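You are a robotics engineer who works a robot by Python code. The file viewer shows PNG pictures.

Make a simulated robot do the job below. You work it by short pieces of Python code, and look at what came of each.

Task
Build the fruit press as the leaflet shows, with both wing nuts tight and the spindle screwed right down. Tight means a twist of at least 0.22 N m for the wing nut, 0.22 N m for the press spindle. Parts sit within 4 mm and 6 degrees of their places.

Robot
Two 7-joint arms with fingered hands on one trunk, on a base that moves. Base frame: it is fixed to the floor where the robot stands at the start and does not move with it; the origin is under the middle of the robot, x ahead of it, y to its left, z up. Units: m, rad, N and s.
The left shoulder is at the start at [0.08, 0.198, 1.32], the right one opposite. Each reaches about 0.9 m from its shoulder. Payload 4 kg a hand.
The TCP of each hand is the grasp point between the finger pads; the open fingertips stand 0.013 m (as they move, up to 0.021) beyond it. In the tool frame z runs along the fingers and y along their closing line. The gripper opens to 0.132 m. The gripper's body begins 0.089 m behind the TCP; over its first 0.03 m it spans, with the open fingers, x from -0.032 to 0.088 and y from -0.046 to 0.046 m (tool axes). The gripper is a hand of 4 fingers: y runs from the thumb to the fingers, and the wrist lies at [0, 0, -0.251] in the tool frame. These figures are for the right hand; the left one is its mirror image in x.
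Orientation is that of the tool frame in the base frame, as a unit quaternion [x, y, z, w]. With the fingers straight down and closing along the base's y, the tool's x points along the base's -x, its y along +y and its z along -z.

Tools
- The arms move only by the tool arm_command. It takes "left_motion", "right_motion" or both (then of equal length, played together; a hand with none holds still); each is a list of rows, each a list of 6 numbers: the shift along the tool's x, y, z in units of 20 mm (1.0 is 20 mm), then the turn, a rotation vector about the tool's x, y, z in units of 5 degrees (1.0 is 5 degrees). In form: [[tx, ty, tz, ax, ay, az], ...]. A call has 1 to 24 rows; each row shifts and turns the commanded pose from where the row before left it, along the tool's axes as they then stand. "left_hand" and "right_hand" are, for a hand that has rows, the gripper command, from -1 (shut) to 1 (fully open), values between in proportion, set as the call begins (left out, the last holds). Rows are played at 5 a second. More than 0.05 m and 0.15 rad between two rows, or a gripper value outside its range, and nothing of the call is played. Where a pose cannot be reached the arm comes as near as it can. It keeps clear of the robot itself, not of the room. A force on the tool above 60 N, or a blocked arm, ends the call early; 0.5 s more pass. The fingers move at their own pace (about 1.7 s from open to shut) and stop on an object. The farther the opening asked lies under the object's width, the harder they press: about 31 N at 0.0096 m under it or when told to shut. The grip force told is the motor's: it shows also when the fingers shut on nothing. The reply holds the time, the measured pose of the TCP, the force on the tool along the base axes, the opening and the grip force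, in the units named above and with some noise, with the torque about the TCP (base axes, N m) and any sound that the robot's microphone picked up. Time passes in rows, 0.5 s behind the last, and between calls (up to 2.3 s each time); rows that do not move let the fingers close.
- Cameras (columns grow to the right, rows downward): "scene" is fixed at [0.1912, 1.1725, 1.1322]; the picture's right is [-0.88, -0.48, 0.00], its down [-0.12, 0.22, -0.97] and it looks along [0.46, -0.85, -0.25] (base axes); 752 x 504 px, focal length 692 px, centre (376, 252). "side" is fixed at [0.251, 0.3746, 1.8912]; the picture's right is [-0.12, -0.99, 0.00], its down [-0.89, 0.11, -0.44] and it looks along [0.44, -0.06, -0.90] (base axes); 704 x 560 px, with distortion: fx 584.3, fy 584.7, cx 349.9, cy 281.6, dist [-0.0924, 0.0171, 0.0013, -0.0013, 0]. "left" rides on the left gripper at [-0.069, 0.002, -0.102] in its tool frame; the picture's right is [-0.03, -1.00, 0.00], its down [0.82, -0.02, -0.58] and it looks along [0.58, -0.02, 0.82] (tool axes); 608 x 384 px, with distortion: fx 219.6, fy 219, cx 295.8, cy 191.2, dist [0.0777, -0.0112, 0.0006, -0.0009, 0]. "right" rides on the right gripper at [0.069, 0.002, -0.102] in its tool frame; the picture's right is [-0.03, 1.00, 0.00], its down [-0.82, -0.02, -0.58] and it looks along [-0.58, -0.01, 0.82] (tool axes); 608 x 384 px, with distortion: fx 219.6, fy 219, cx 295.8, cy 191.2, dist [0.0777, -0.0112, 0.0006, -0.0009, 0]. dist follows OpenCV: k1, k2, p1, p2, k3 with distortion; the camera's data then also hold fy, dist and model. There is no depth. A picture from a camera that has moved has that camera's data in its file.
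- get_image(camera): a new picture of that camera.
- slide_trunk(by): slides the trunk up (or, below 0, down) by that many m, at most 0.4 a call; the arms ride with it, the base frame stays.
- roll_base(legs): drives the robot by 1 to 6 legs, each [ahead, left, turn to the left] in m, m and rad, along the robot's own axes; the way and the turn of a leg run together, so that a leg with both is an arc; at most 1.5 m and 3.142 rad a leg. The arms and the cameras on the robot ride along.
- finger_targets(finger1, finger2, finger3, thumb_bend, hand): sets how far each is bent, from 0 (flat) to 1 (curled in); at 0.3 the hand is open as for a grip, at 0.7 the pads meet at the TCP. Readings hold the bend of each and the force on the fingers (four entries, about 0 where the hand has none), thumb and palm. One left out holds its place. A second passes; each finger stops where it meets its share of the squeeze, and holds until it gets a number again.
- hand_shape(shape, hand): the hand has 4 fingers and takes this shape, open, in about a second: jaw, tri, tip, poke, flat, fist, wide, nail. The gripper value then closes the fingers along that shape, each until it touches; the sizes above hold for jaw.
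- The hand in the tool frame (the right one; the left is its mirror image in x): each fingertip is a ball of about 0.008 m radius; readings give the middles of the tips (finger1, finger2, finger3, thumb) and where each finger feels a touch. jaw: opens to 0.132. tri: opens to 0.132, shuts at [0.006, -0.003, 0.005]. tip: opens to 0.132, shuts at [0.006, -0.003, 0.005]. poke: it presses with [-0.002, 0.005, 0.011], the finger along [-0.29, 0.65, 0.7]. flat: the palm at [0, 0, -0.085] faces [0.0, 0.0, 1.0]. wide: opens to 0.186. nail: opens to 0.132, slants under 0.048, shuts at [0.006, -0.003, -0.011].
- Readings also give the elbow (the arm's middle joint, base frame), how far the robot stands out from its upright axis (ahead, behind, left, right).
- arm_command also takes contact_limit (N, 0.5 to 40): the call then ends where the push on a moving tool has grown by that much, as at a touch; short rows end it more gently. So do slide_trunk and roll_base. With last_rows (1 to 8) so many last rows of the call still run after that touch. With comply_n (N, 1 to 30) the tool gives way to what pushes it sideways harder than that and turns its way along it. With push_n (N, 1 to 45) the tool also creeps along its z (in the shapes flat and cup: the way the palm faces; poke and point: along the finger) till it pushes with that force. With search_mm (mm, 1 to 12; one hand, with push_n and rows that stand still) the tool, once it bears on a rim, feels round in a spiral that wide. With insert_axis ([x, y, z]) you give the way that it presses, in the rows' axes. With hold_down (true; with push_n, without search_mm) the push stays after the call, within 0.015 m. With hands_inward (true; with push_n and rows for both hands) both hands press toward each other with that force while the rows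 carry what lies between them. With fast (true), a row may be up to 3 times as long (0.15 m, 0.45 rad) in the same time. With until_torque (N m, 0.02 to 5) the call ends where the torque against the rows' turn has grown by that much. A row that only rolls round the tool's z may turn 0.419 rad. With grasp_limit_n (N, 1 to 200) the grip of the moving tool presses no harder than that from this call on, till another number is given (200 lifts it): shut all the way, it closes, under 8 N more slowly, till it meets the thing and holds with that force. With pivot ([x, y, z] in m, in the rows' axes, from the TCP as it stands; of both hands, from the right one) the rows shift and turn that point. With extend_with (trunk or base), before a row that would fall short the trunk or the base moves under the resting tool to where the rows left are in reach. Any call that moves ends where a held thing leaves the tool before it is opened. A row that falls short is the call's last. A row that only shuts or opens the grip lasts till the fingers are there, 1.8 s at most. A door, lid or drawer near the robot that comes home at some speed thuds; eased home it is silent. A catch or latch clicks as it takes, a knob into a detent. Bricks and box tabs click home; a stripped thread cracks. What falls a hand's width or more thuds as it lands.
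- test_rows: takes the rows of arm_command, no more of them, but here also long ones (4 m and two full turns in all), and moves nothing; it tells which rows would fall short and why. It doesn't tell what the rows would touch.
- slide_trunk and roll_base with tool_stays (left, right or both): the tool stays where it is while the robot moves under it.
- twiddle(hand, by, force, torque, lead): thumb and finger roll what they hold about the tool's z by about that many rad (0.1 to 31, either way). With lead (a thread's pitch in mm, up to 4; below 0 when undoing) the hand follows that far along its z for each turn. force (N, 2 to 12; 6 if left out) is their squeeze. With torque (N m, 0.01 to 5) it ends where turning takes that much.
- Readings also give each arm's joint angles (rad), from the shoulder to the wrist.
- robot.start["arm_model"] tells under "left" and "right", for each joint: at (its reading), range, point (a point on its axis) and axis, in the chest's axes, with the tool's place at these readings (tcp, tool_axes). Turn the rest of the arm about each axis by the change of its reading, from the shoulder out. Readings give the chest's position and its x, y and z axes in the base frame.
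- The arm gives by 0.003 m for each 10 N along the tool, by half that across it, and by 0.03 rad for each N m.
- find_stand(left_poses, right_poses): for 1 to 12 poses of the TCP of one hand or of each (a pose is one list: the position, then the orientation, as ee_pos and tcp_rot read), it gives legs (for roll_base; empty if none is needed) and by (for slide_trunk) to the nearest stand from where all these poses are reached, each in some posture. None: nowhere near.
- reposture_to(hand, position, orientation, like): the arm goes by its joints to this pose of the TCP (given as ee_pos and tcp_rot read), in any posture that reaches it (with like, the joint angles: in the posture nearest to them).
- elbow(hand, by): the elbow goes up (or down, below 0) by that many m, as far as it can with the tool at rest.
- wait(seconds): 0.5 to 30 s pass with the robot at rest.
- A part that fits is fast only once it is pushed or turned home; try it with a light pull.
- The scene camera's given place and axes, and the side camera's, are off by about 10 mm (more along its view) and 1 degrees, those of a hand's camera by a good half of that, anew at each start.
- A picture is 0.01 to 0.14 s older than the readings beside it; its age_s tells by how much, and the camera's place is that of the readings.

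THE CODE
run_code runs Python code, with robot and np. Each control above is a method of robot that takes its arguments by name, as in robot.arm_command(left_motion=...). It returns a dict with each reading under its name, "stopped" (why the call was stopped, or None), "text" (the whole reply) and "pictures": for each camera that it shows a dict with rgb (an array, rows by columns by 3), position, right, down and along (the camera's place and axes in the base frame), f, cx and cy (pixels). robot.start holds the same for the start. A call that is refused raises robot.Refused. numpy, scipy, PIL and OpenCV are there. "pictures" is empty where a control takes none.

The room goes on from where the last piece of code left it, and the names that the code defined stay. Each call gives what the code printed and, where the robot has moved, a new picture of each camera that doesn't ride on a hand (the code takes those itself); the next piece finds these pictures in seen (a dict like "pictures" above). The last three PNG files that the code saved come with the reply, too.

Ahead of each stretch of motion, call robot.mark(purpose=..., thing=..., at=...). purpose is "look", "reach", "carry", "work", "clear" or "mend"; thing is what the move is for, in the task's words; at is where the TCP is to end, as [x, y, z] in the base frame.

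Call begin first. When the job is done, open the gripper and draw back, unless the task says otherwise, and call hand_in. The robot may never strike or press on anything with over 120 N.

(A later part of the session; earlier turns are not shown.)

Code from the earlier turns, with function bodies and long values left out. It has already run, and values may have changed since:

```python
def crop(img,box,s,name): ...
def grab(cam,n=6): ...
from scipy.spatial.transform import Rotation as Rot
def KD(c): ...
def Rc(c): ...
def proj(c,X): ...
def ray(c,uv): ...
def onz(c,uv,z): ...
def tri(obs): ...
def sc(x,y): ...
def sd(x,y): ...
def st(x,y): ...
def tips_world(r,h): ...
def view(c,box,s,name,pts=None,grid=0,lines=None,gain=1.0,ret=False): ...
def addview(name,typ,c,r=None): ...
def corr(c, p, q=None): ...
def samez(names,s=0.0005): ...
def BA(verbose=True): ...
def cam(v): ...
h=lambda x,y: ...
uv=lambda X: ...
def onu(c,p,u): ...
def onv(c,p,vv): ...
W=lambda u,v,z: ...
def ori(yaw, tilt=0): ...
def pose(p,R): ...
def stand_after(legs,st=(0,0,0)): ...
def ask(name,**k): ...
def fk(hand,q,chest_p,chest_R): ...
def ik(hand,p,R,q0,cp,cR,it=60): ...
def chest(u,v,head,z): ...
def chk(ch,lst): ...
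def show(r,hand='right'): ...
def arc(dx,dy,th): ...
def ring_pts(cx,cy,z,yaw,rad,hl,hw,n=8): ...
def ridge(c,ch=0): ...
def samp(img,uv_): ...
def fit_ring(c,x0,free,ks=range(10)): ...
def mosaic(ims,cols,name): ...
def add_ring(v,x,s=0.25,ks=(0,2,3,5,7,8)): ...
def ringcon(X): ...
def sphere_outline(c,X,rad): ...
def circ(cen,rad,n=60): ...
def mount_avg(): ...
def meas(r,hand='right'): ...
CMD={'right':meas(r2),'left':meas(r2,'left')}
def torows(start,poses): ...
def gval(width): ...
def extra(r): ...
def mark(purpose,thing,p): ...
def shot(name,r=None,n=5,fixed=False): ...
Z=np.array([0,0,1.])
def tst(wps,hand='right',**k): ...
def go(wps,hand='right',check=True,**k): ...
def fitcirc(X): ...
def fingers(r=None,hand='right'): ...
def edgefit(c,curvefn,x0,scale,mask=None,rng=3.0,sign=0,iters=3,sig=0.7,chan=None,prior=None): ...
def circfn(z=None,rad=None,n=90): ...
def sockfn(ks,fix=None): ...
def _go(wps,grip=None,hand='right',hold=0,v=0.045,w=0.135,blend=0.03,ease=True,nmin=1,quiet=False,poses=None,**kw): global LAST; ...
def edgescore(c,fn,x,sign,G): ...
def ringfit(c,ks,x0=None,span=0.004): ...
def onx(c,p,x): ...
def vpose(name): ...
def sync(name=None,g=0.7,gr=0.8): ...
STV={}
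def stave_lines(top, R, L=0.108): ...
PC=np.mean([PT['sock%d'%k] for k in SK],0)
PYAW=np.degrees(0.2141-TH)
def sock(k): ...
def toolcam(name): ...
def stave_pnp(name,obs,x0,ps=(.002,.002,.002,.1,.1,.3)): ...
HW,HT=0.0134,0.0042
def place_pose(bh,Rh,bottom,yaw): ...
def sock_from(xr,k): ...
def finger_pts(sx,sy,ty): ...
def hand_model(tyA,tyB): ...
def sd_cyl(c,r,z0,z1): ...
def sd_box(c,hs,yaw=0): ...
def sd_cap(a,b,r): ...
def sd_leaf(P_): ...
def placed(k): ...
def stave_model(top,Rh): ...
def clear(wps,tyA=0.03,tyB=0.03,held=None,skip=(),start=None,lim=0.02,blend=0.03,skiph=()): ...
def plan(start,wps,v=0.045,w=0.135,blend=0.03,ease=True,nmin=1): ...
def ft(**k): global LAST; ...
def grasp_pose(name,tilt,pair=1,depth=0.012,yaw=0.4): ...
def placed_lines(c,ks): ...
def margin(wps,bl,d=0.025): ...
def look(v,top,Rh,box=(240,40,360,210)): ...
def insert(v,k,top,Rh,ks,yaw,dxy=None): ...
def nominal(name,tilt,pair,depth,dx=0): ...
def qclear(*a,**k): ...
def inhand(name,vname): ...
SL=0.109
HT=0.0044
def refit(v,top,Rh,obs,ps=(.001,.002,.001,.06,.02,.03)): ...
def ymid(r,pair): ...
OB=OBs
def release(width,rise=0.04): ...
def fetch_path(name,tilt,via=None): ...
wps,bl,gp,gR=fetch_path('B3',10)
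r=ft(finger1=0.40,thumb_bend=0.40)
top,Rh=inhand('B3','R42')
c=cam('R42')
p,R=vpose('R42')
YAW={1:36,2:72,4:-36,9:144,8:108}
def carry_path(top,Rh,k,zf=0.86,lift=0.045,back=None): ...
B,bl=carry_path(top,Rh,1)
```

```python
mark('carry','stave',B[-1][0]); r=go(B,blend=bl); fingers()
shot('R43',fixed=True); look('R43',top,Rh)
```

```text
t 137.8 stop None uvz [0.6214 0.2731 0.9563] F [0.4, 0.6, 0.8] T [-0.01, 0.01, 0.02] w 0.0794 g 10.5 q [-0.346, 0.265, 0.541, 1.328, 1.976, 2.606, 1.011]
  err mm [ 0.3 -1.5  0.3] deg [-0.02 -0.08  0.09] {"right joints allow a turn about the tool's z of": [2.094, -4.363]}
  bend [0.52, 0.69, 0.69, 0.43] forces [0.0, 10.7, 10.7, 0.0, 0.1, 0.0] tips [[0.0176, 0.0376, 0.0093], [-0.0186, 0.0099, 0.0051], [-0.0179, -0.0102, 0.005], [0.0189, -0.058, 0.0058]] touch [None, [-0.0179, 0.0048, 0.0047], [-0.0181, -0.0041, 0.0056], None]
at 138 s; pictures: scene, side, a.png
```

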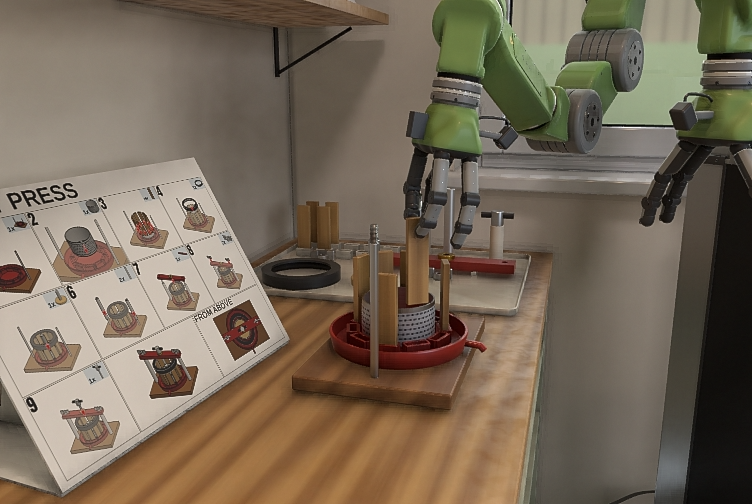

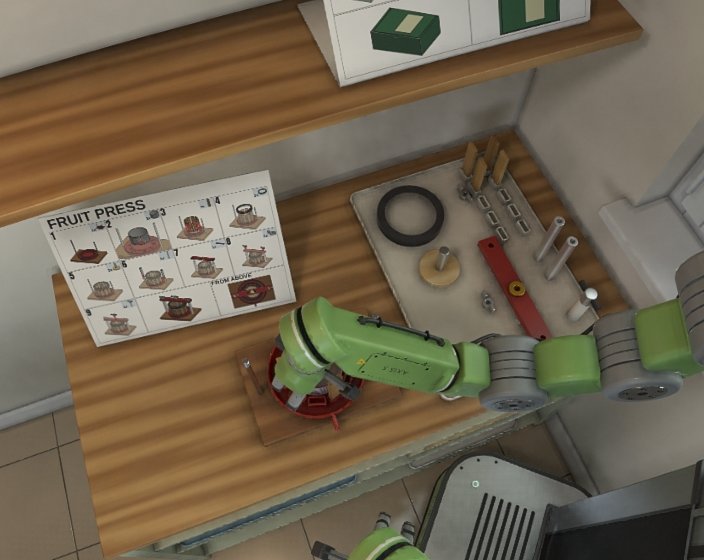

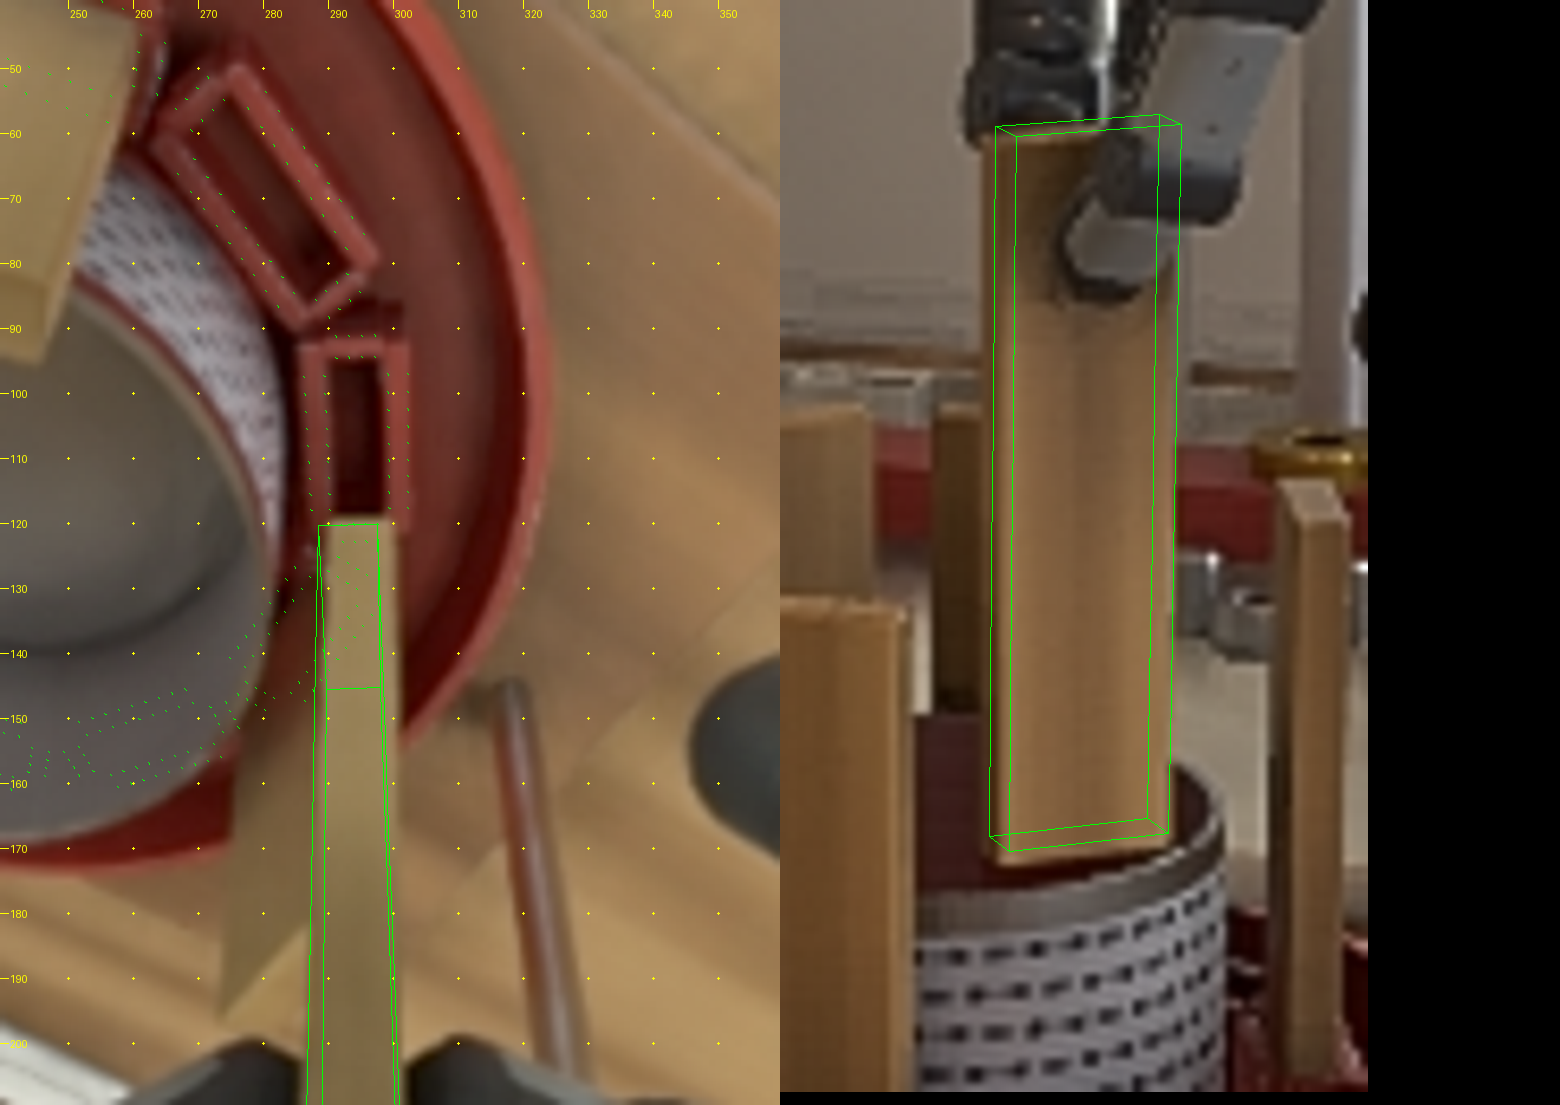

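```python
def zoomst(v,top,Rh):
    c=cam(v);p,R=vpose(v);ims=[]
    for z in (SL,0):
        m=proj(c,p+R@(top+Rh@np.array([HW,0,z])))[0]
        print(z,[proj(c,p+R@(top+Rh@np.array([HW,s*HT,z])))[0].round(1) for s in (-1,1)])
        m=m.astype(int)
        ims.append(view(c,(m[0]-20,m[1]-15,m[0]+20,m[1]+35),16,None,ret=True,grid=5,gain=1.3,pts=[proj(c,p+R@(top+Rh@np.array([a*HW,s*HT,z])))[0] for s in (-1,1) for a in (1,-1)]))
    mosaic(ims,2,'b.png')
zoomst('R43',top,Rh)
```

```text
0.109 [array([288., 120.]), array([298. , 119.7])]
0 [array([285.7, 218.2]), array([302.1, 217.8])]
at 138 s; pictures: b.png
```

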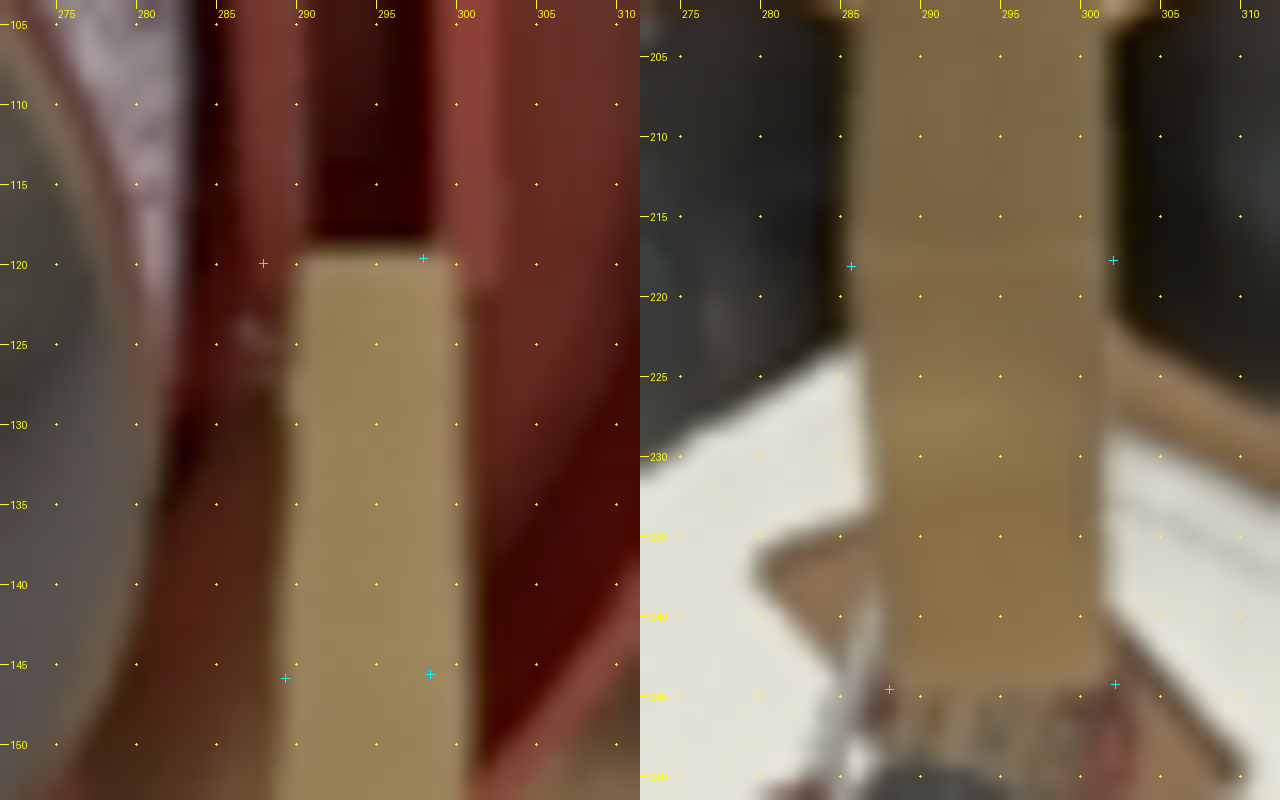

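```python
obs=[((HW,-HT,SL),(290.0,119.1)),((HW,HT,SL),(299.9,118.9)),((HW,-HT,0),(285.6,218.0)),((HW,HT,0),(302.0,217.7)),((-HW,-HT,0),(287.8,244.5)),((-HW,HT,0),(301.8,244.2))]
top,Rh=refit('R43',top,Rh,obs)
mark('work','stave',CMD['right'][0]-0.072*Z)
z=insert('R43',1,top,Rh,[1,2],PYAW+YAW[1])
```

```text
in hand [-0.0203 -0.0003 -0.0097] [-0.6471 10.3653  0.336 ] was [-0.0206 -0.0001 -0.0096] [ 0.2809 10.0995 -0.0191] res 0.4
ring [0.6724 0.2347 0.8061] 0.2179 0.33 104
offset [  1.7996   1.0845 -55.4275]
t 141.0 stop stopped in row 13 (right hand): the force on the tool changed by as much as was asked; the commanded pose now lies on the row's line, as far along as the tool got uvz [0.6212 0.2777 0.9018] F [0.2, -0.4, 0.0] T [0.0, -0.01, 0.02] w 0.0794 g 10.6 q [-0.354, 0.304, 0.356, 1.346, 2.154, 2.356, 1.215]
  err mm [-0.2  2.9 -0. ] deg [ 0.14  0.13 -0.24] {"right joints allow a turn about the tool's z of": [1.745, -4.363]}
  bend [0.52, 0.69, 0.69, 0.43] forces [0.0, 10.9, 10.8, 0.0, 0.0, 0.0] tips [[0.0176, 0.0376, 0.0093], [-0.0186, 0.0099, 0.0051], [-0.0179, -0.0102, 0.005], [0.0189, -0.058, 0.0058]] touch [None, [-0.0178, 0.0042, 0.0048], [-0.0179, -0.0042, 0.0051], None]
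foot z 0.806
at 141 s; pictures: scene, side
```

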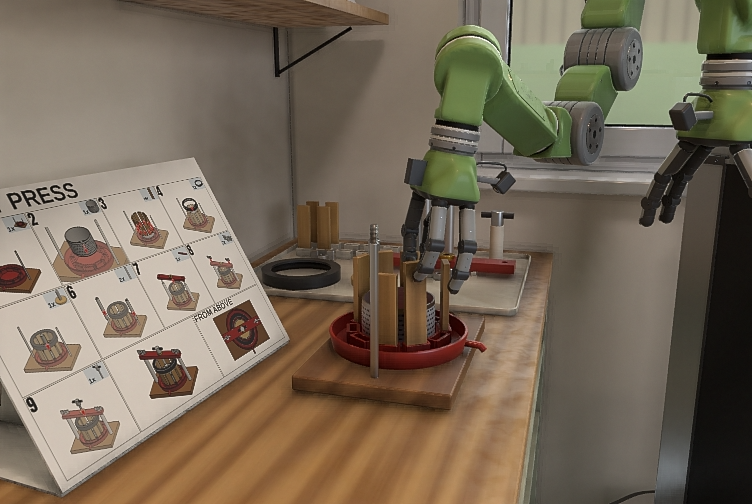

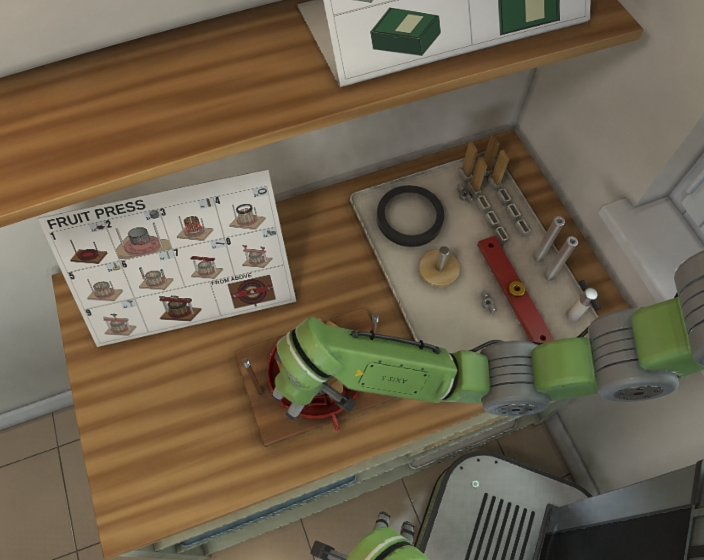

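```python
shot('R44',fixed=True); look('R44',top,Rh,box=(250,70,340,180))
p,R=vpose('R44');bh=top+Rh[:,2]*SL;print(uv(p+R@bh),uv(sock(1)),uv(CMD['right'][0]+CMD['right'][1]@bh))
c=cam('R44')
view(c,(270,100,320,160),18,'b.png',grid=5,gain=1.5,pts=[proj(c,p+R@(top+Rh@np.array([a*HW,s*HT,SL])))[0] for s in (-1,1) for a in (1,-1)])
xr,e,m=ringfit(c,[1,2],x0=[PC[0],PC[1],PC[2],0.2141],span=0.003);print('ring',uv(xr[:3]),round(xr[3],4),round(m,2),len(e),uv(sock_from(xr,1)))
```

```text
[0.6361 0.288  0.8062] [0.6364 0.2852 0.8063] [0.6363 0.2853 0.806 ]
ring [0.6716 0.2332 0.8049] 0.1963 0.32 77 [0.6366 0.2846 0.8049]
at 141 s; pictures: a.png, b.png
```

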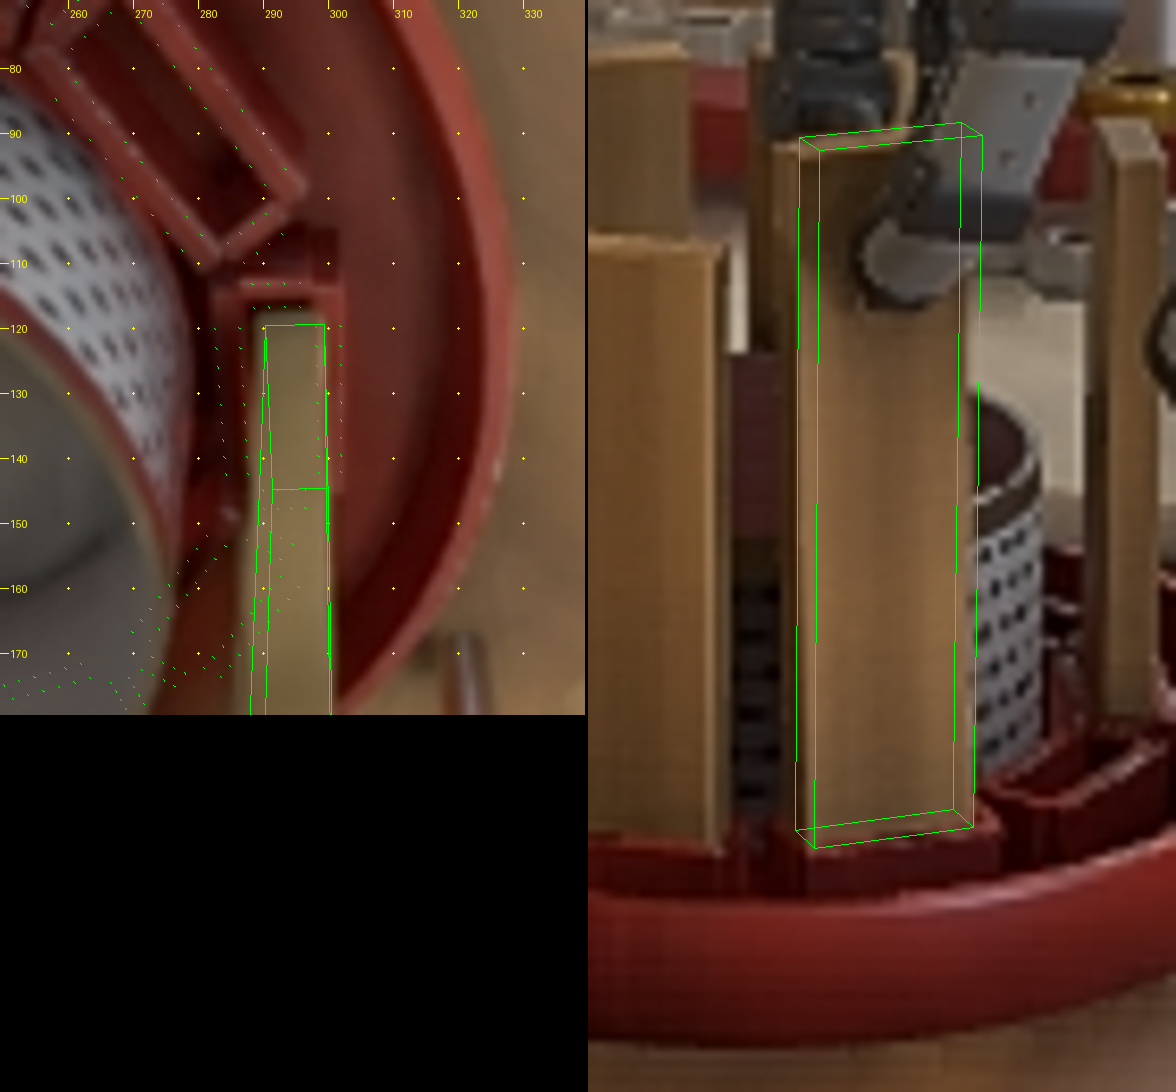

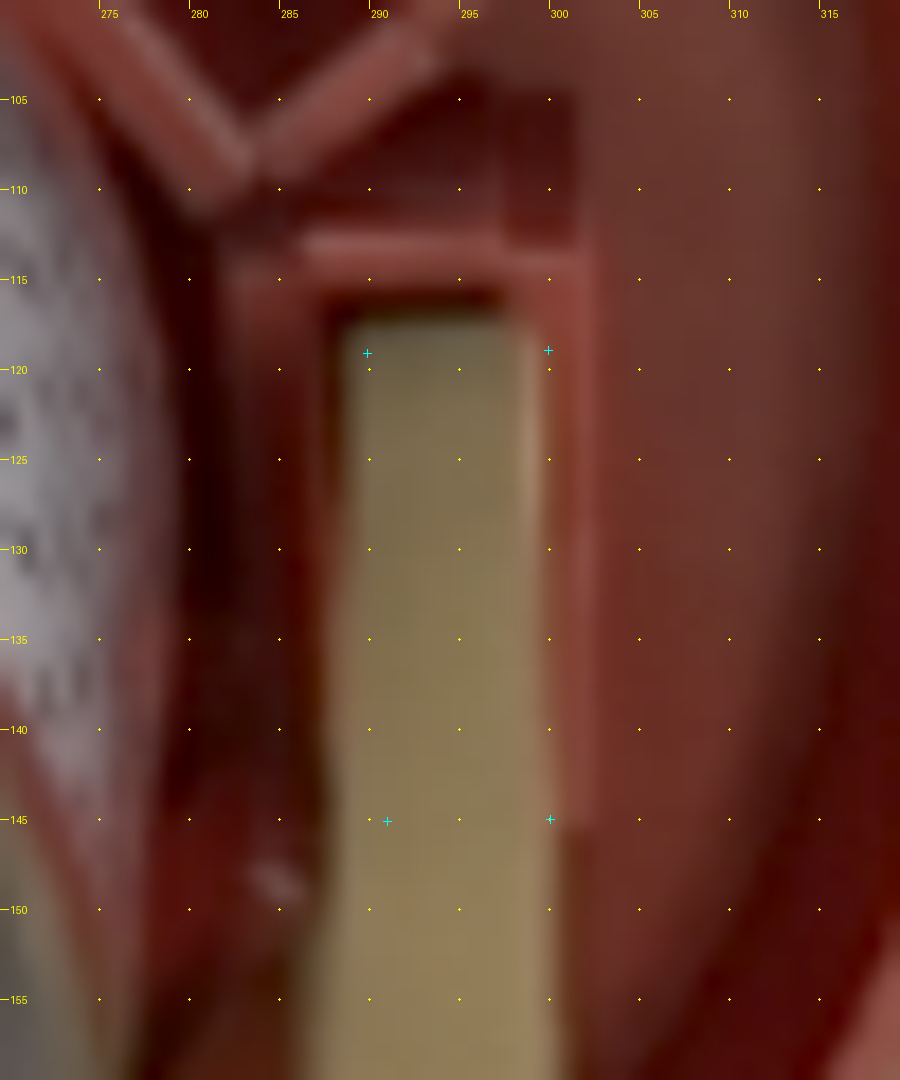

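```python
p0,R0c=CMD['right'];d=W(0.0003,-0.0026,0)
r=go([(p0+d,R0c),(p0+d-0.023*Z,R0c)],v=0.005,ease=False,blend=0.001,contact_limit=4);fingers()
p,R=meas(r);print('foot',uv(p+R@bh))
```

```text
t 142.9 stop stopped in row 6 (right hand): the force on the tool changed by as much as was asked; the commanded pose now lies on the row's line, as far along as the tool got uvz [0.6234 0.2745 0.8854] F [-0.1, -0.6, 1.4] T [0.03, -0.01, -0.02] w 0.0794 g 10.8 q [-0.349, 0.295, 0.321, 1.353, 2.203, 2.288, 1.262]
  err mm [ 1.7  2.3 -0. ] deg [ 0.15  0.13 -0.35] {"right joints allow a turn about the tool's z of": [1.745, -4.363]}
  bend [0.52, 0.69, 0.69, 0.43] forces [0.1, 10.9, 10.8, 0.0, 0.0, 0.0] tips [[0.0176, 0.0376, 0.0093], [-0.0186, 0.0099, 0.0051], [-0.0179, -0.0102, 0.005], [0.0189, -0.058, 0.0058]] touch [None, [-0.0181, 0.0045, 0.0048], [-0.0181, -0.0057, 0.0047], None]
foot [0.6381 0.2852 0.7896]
at 143 s; pictures: scene, side
```

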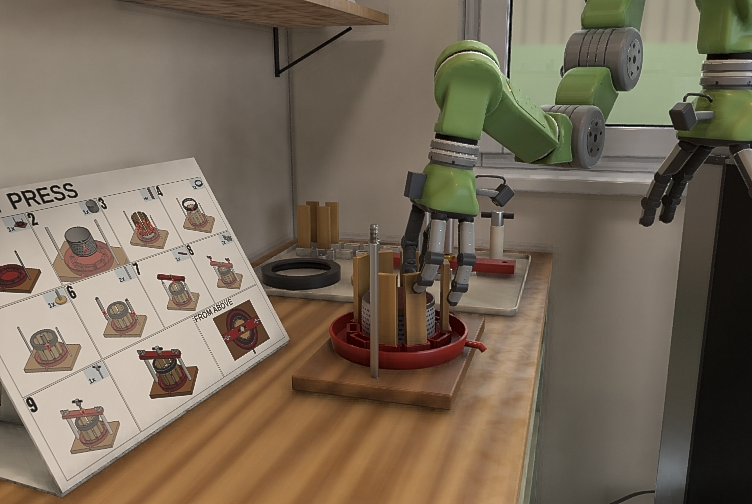

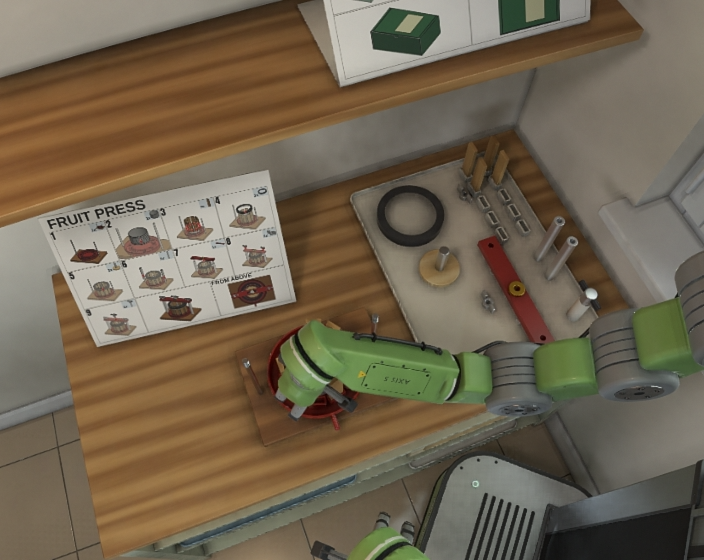

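```python
sync(None,.7,.7)
p0,R0c=CMD['right']
for ty in (0.04,0.048,0.056):
    clear([(p0+0.04*Z,R0c)],ty,ty);
clear([(p0+0.04*Z,R0c)],0.048,0.02);clear([(p0+0.04*Z,R0c)],0.048,0.03)
placed(1)
sv=CMD['right'];CMD['right']=(p0+0.04*Z,R0c)
wps,bl,gp,gR=fetch_path('A2',12)
print([uv(w[0]).round(3) for w in wps])
clear(wps,0.023,0.023,blend=bl,skip=('A2',))
CMD['right']=sv
print(tst([(p0+0.04*Z,R0c)]+wps,blend=[0.01]+bl))
```

```text
clearance mm: [(np.float64(8.0), 's3', 'fingerA-1', np.float64(0.0))]
clearance mm: [(np.float64(9.4), 's3', 'fingerA-1', np.float64(0.0))]
clearance mm: [(np.float64(10.9), 's3', 'fingerA-1', np.float64(0.0))]
clearance mm: [(np.float64(9.4), 's3', 'fingerA-1', np.float64(0.0)), (np.float64(18.3), 's0', 'fingerB-1', np.float64(0.0))]
clearance mm: [(np.float64(9.4), 's3', 'fingerA-1', np.float64(0.0))]
[array([0.623, 0.274, 1.   ]), array([0.755, 0.1  , 1.005]), array([ 0.83 , -0.12 ,  0.945]), array([ 0.912, -0.229,  0.915]), array([ 0.942, -0.254,  0.9  ]), array([ 0.942, -0.254,  0.865])]
clearance mm: [(np.float64(7.2), 'B2', 'fingerB-1', np.float64(1.0)), (np.float64(18.4), 's3', 'fingerA-1', np.float64(0.0))]
None
at 143 s; pictures: scene, side
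```

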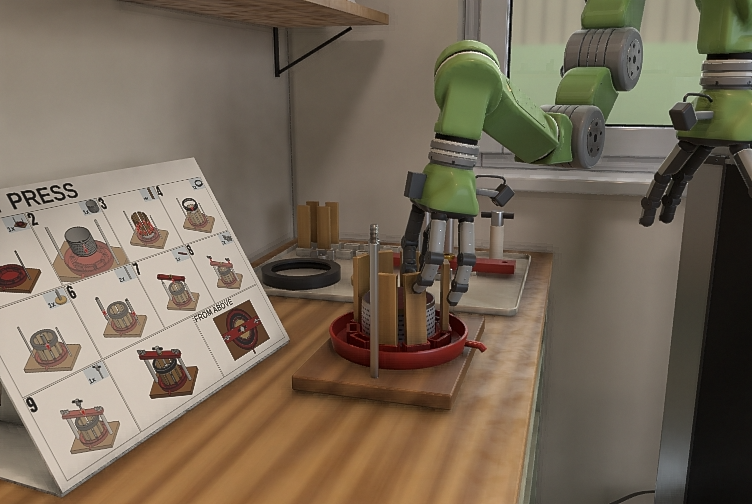

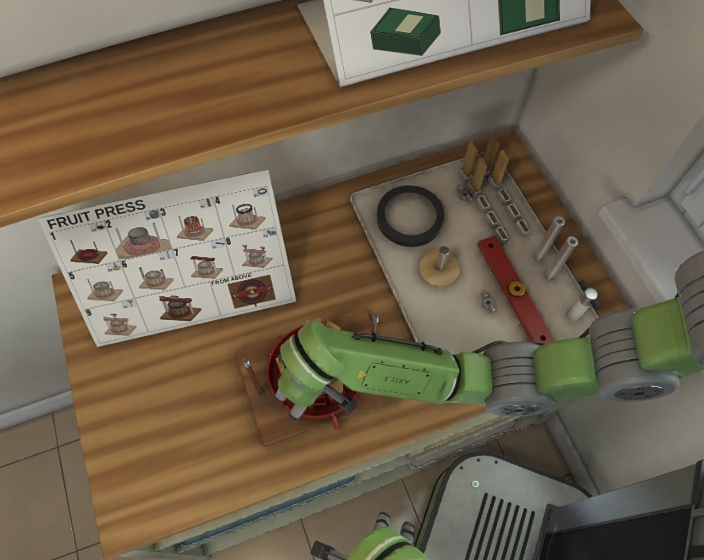

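```python
r=release(0.075); fingers()
wps,bl,gp,gR=fetch_path('A2',12)
mark('reach','stave',gp); r=go(wps,blend=bl,grip=gval(0.030)); fingers()
shot('R45')
c=cam('R45')
view(c,(200,100,420,300),4,'a.png',lines=[proj(c,l) for l in stave_lines(STV['A2'],ori(0.4),SL)],gain=1.3)
print(uv(meas(r)[0]-gp)*1000)
```

```text
t 145.6 stop None uvz [0.6216 0.2737 0.9238] F [0.1, -0.3, 0.4] T [-0.02, -0.03, -0.01] w 0.0765 g 0.1 q [-0.349, 0.286, 0.422, 1.353, 2.079, 2.461, 1.131]
  err mm [-1.2 -0.1 -1.6] deg [ 0.04  0.04 -0.1 ] {"right joints allow a turn about the tool's z of": [1.92, -4.363]}
  bend [0.47, 0.47, 0.47, 0.47] forces [0.0, 0.0, 0.0, 0.1, 0.1, 0.0] tips [[0.018, 0.0454, 0.0056], [-0.018, 0.0446, 0.0048], [-0.018, -0.0455, 0.0046], [0.0179, -0.0461, 0.0051]] touch None
t 150.7 stop None uvz [ 0.9417 -0.2517  0.8644] F [0.4, -0.8, 0.5] T [-0.04, 0.02, -0.05] w 0.0289 g 0.0 q [0.962, 0.351, 0.298, 1.223, 2.48, 2.046, 0.745]
  err mm [-0.7  2.3 -0.8] deg [-0.25  0.01  0.02] {"right joints allow a turn about the tool's z of": [2.269, -3.84]}
  bend [0.61, 0.61, 0.61, 0.61] forces [0.1, 0.0, 0.0, 0.0, 0.0, 0.1] tips [[0.0177, 0.0234, 0.0058], [-0.0183, 0.0232, 0.0053], [-0.018, -0.023, 0.005], [0.0179, -0.0226, 0.0045]] touch None
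[-0.7205  2.3052 -0.7702]
at 151 s; pictures: scene, side, a.png
```

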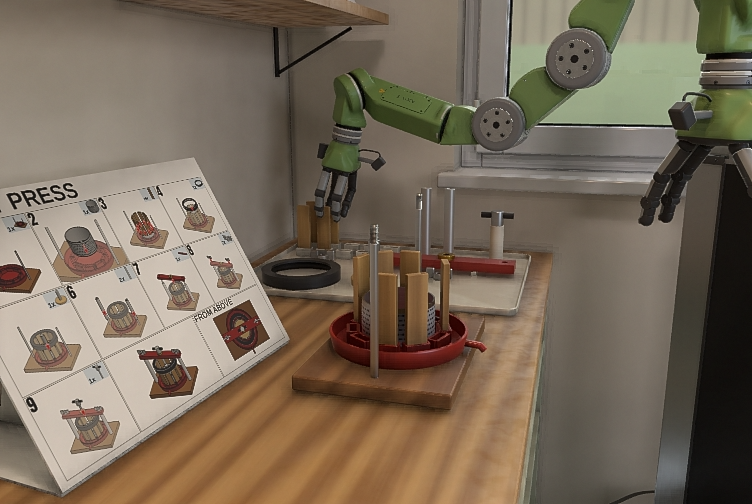

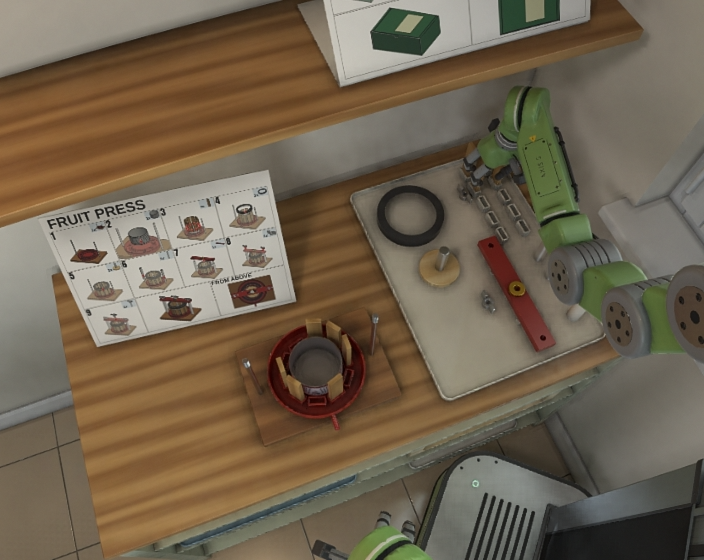

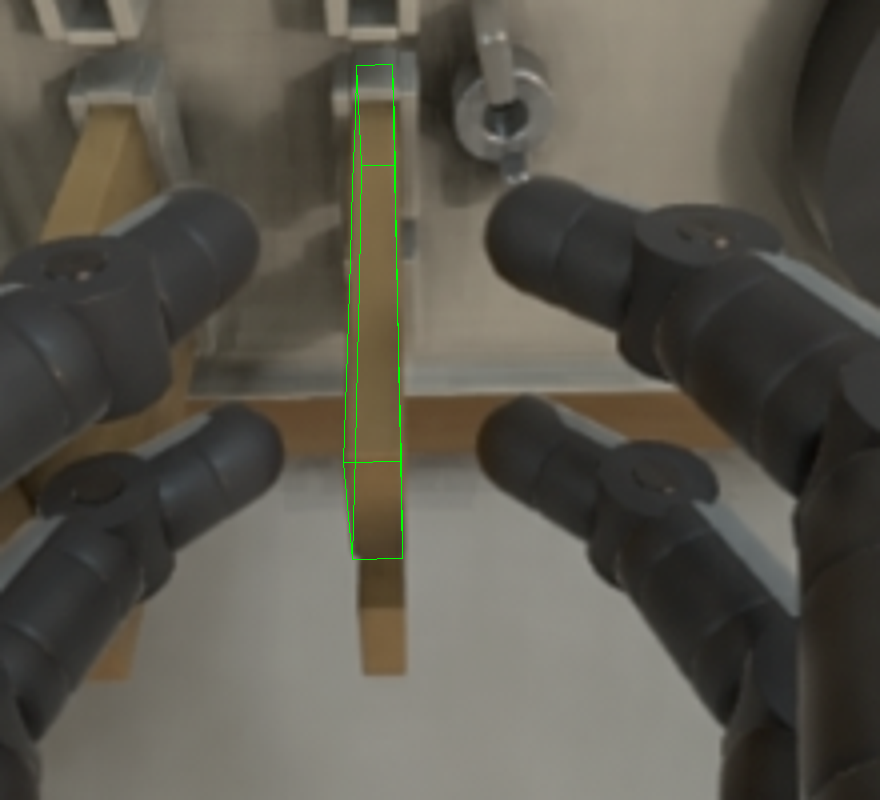

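```python
sync('R45',.7,.7);p0,R0c=CMD['right']
m=min(clear([(p0+0.002*Z,R0c)],ty,0.01,skip=('A2',)) for ty in (0.03,0.045,0.06))
assert m>4
r=go([],hold=1,grip=-1); fingers()
r=ft(finger1=0.40,thumb_bend=0.40)
shot('R46')
top,Rh=inhand('A2','R46'); top[1]=ymid(r,-1); print(top, np.degrees(Rot.from_matrix(Rh).as_rotvec()))
c=cam('R46');p,R=vpose('R46')
view(c,(200,100,420,300),4,'a.png',lines=[proj(c,l) for l in stave_lines(p+R@top,R@Rh,SL)],gain=1.3)
sync('R46',.7,.7); OB.pop('A2',None)
q=uv(CMD['right'][0])
B,bl=carry_path(top,Rh,2,back=(0.87,q[1]+0.01,q[2]+0.055))
print([uv(b[0]).round(3) for b in B])
clear(B,0.057,0.01,held=stave_model(top,Rh),blend=bl,skiph=('hA2','table'))
clear(B,0.0365,0.01,held=stave_model(top,Rh),blend=bl,skiph=('hA2','table'))
print(tst(B,blend=bl),margin(B,bl))
```

```text
clearance mm: [(np.float64(14.2), 'B2', 'fingerB-1', np.float64(0.0))]
clearance mm: [(np.float64(14.2), 'B2', 'fingerB-1', np.float64(0.0))]
clearance mm: [(np.float64(14.2), 'B2', 'fingerB-1', np.float64(0.0))]
t 152.2 stop None uvz [ 0.9416 -0.2513  0.864 ] F [-0.1, 0.2, -0.5] T [-0.03, 0.0, -0.01] w 0.0007 g 23.8 q [0.96, 0.351, 0.298, 1.223, 2.48, 2.046, 0.745]
  err mm [-0.   2.1 -1.2] deg [-0.07  0.03  0.14] {'right_mean force': [-0.12, 0.01, -0.1], "right joints allow a turn about the tool's z of": [2.269, -3.84]}
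  bend [0.71, 0.7, 0.68, 0.7] forces [0.0, 9.8, 9.8, 0.1, 0.1, 0.1] tips [[0.0171, 0.0045, 0.0036], [-0.0182, 0.0073, 0.006], [-0.0176, -0.0108, 0.0049], [0.0173, -0.0063, 0.005]] touch [None, [-0.0183, 0.0032, 0.0067], [-0.0184, -0.0062, 0.004], None]
t 153.4 stop None uvz [ 0.9416 -0.2514  0.8644] F [0.9, 0.2, 0.6] T [0.01, -0.02, 0.01] w 0.077 g 9.5 q [0.96, 0.351, 0.298, 1.225, 2.48, 2.047, 0.745]
  bend [0.53, 0.7, 0.68, 0.43] forces [0.0, 10.2, 10.2, 0.0, 0.0, 0.0] tips [[0.0176, 0.0347, 0.0081], [-0.0182, 0.0094, 0.0044], [-0.0176, -0.0108, 0.0049], [0.0178, -0.0565, 0.0047]] touch [None, [-0.0185, 0.0028, 0.0049], [-0.0181, -0.0064, 0.0045], None]
[-0.0213 -0.0007 -0.0054] [-0.2803 12.0166  0.079 ]
[array([ 0.941, -0.253,  0.91 ]), array([ 0.87 , -0.243,  0.92 ]), array([ 0.82 , -0.17 ,  0.955]), array([0.775, 0.   , 1.01 ]), array([0.725, 0.17 , 1.03 ]), array([0.607, 0.236, 1.03 ]), array([0.607, 0.236, 0.959])]
clearance mm: [(np.float64(3.9), 'nut2', 'held', np.float64(0.0)), (np.float64(11.4), 's1', 'held', np.float64(1.0)), (np.float64(11.4), 's3', 'held', np.float64(0.96)), (np.float64(13.0), 'hA3', 'held', np.float64(0.0)), (np.float64(13.8), 'hA1', 'held', np.float64(0.0)), (np.float64(14.6), 'B2', 'fingerB-1', np.float64(0.0)), (np.float64(17.2), 'basket', 'held', np.float64(1.0)), (np.float64(18.3), 'A1', 'held', np.float64(0.0))]
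clearance mm: [(np.float64(3.9), 'nut2', 'held', np.float64(0.0)), (np.float64(11.4), 's1', 'held', np.float64(1.0)), (np.float64(11.4), 's3', 'held', np.float64(0.96)), (np.float64(13.0), 'hA3', 'held', np.float64(0.0)), (np.float64(13.8), 'hA1', 'held', np.float64(0.0)), (np.float64(14.6), 'B2', 'fingerB-1', np.float64(0.0)), (np.float64(17.2), 'basket', 'held', np.float64(1.0)), (np.float64(18.3), 'A1', 'held', np.float64(0.0))]
None None
at 153 s; pictures: scene, side, a.png
```

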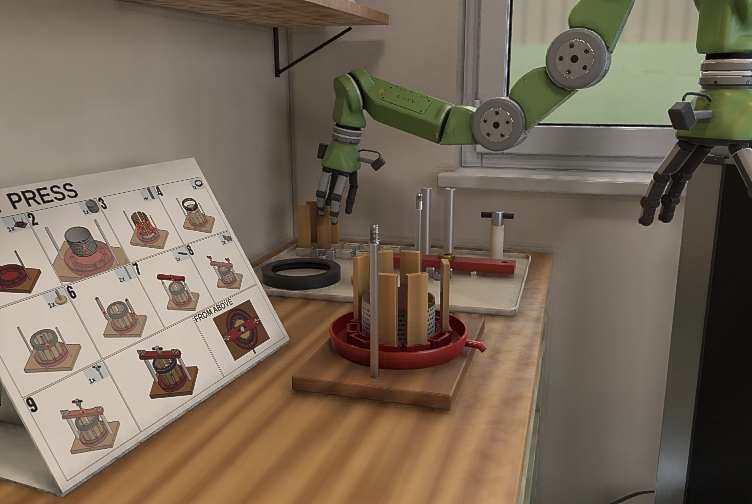

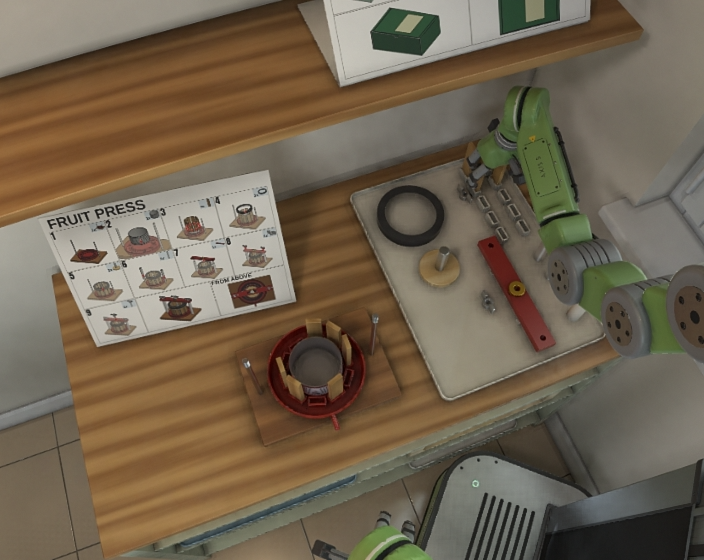

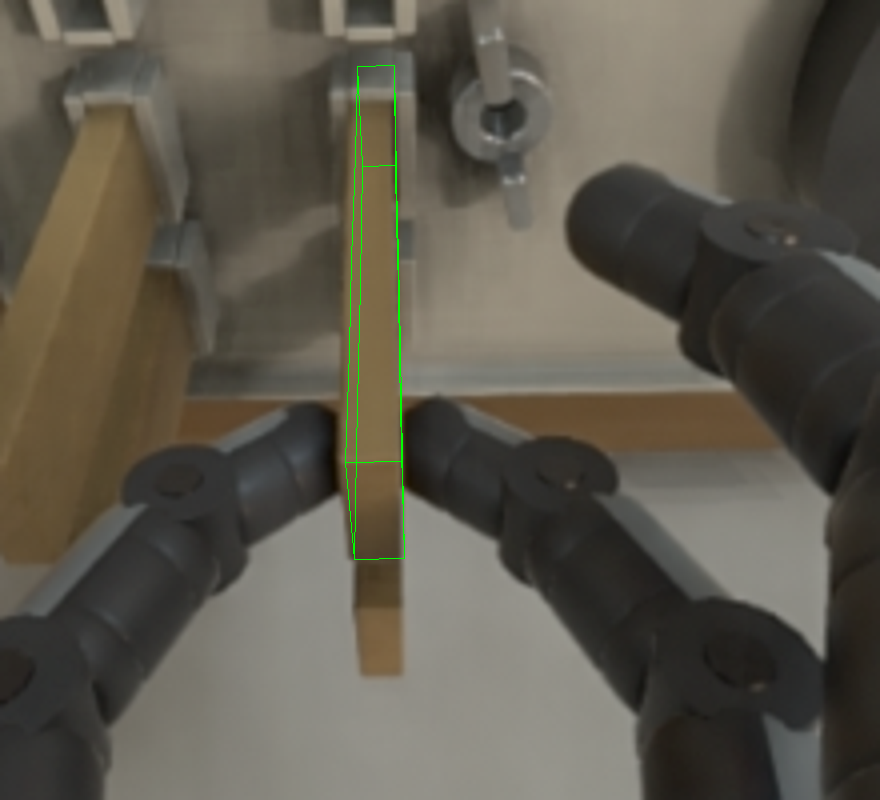

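```python
B,bl=carry_path(top,Rh,2,zf=0.835,back=(0.87,q[1]+0.01,q[2]+0.055))
m=clear(B,0.057,0.01,held=stave_model(top,Rh),blend=bl,skiph=('hA2','table','nut2'));assert m>6
mark('carry','stave',B[-1][0]); r=go(B,blend=bl); fingers()
shot('R47',fixed=True); look('R47',top,Rh,box=(250,60,340,180)); zoomst('R47',top,Rh)
```

```text
clearance mm: [(np.float64(7.6), 'basket', 'held', np.float64(0.99)), (np.float64(11.4), 's1', 'held', np.float64(0.96)), (np.float64(11.4), 's3', 'held', np.float64(0.93)), (np.float64(13.0), 'hA3', 'held', np.float64(0.0)), (np.float64(13.8), 'hA1', 'held', np.float64(0.0)), (np.float64(14.6), 'B2', 'fingerB-1', np.float64(0.0)), (np.float64(18.3), 'A1', 'held', np.float64(0.0))]
t 158.8 stop None uvz [0.6061 0.2349 0.9354] F [-0.4, 0.6, -0.7] T [0.01, 0.01, 0.02] w 0.0775 g 10.1 q [-0.279, 0.059, 0.574, 1.52, 2.166, 2.524, 0.442]
  err mm [-0.5 -1.1  1.2] deg [ 0.31  0.07 -0.04] {"right joints allow a turn about the tool's z of": [2.618, -3.84]}
  bend [0.53, 0.7, 0.68, 0.43] forces [0.1, 9.8, 9.9, 0.0, 0.0, 0.0] tips [[0.0176, 0.0347, 0.0081], [-0.0182, 0.0094, 0.0044], [-0.0176, -0.0108, 0.0049], [0.0178, -0.0565, 0.0047]] touch [None, [-0.0174, 0.0035, 0.005], [-0.0181, -0.0066, 0.005], None]
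0.109 [array([288.5, 115.7]), array([298.5, 115.4])]
0 [array([285.1, 214.7]), array([300.9, 214.5])]
at 159 s; pictures: scene, side, a.png, b.png
```

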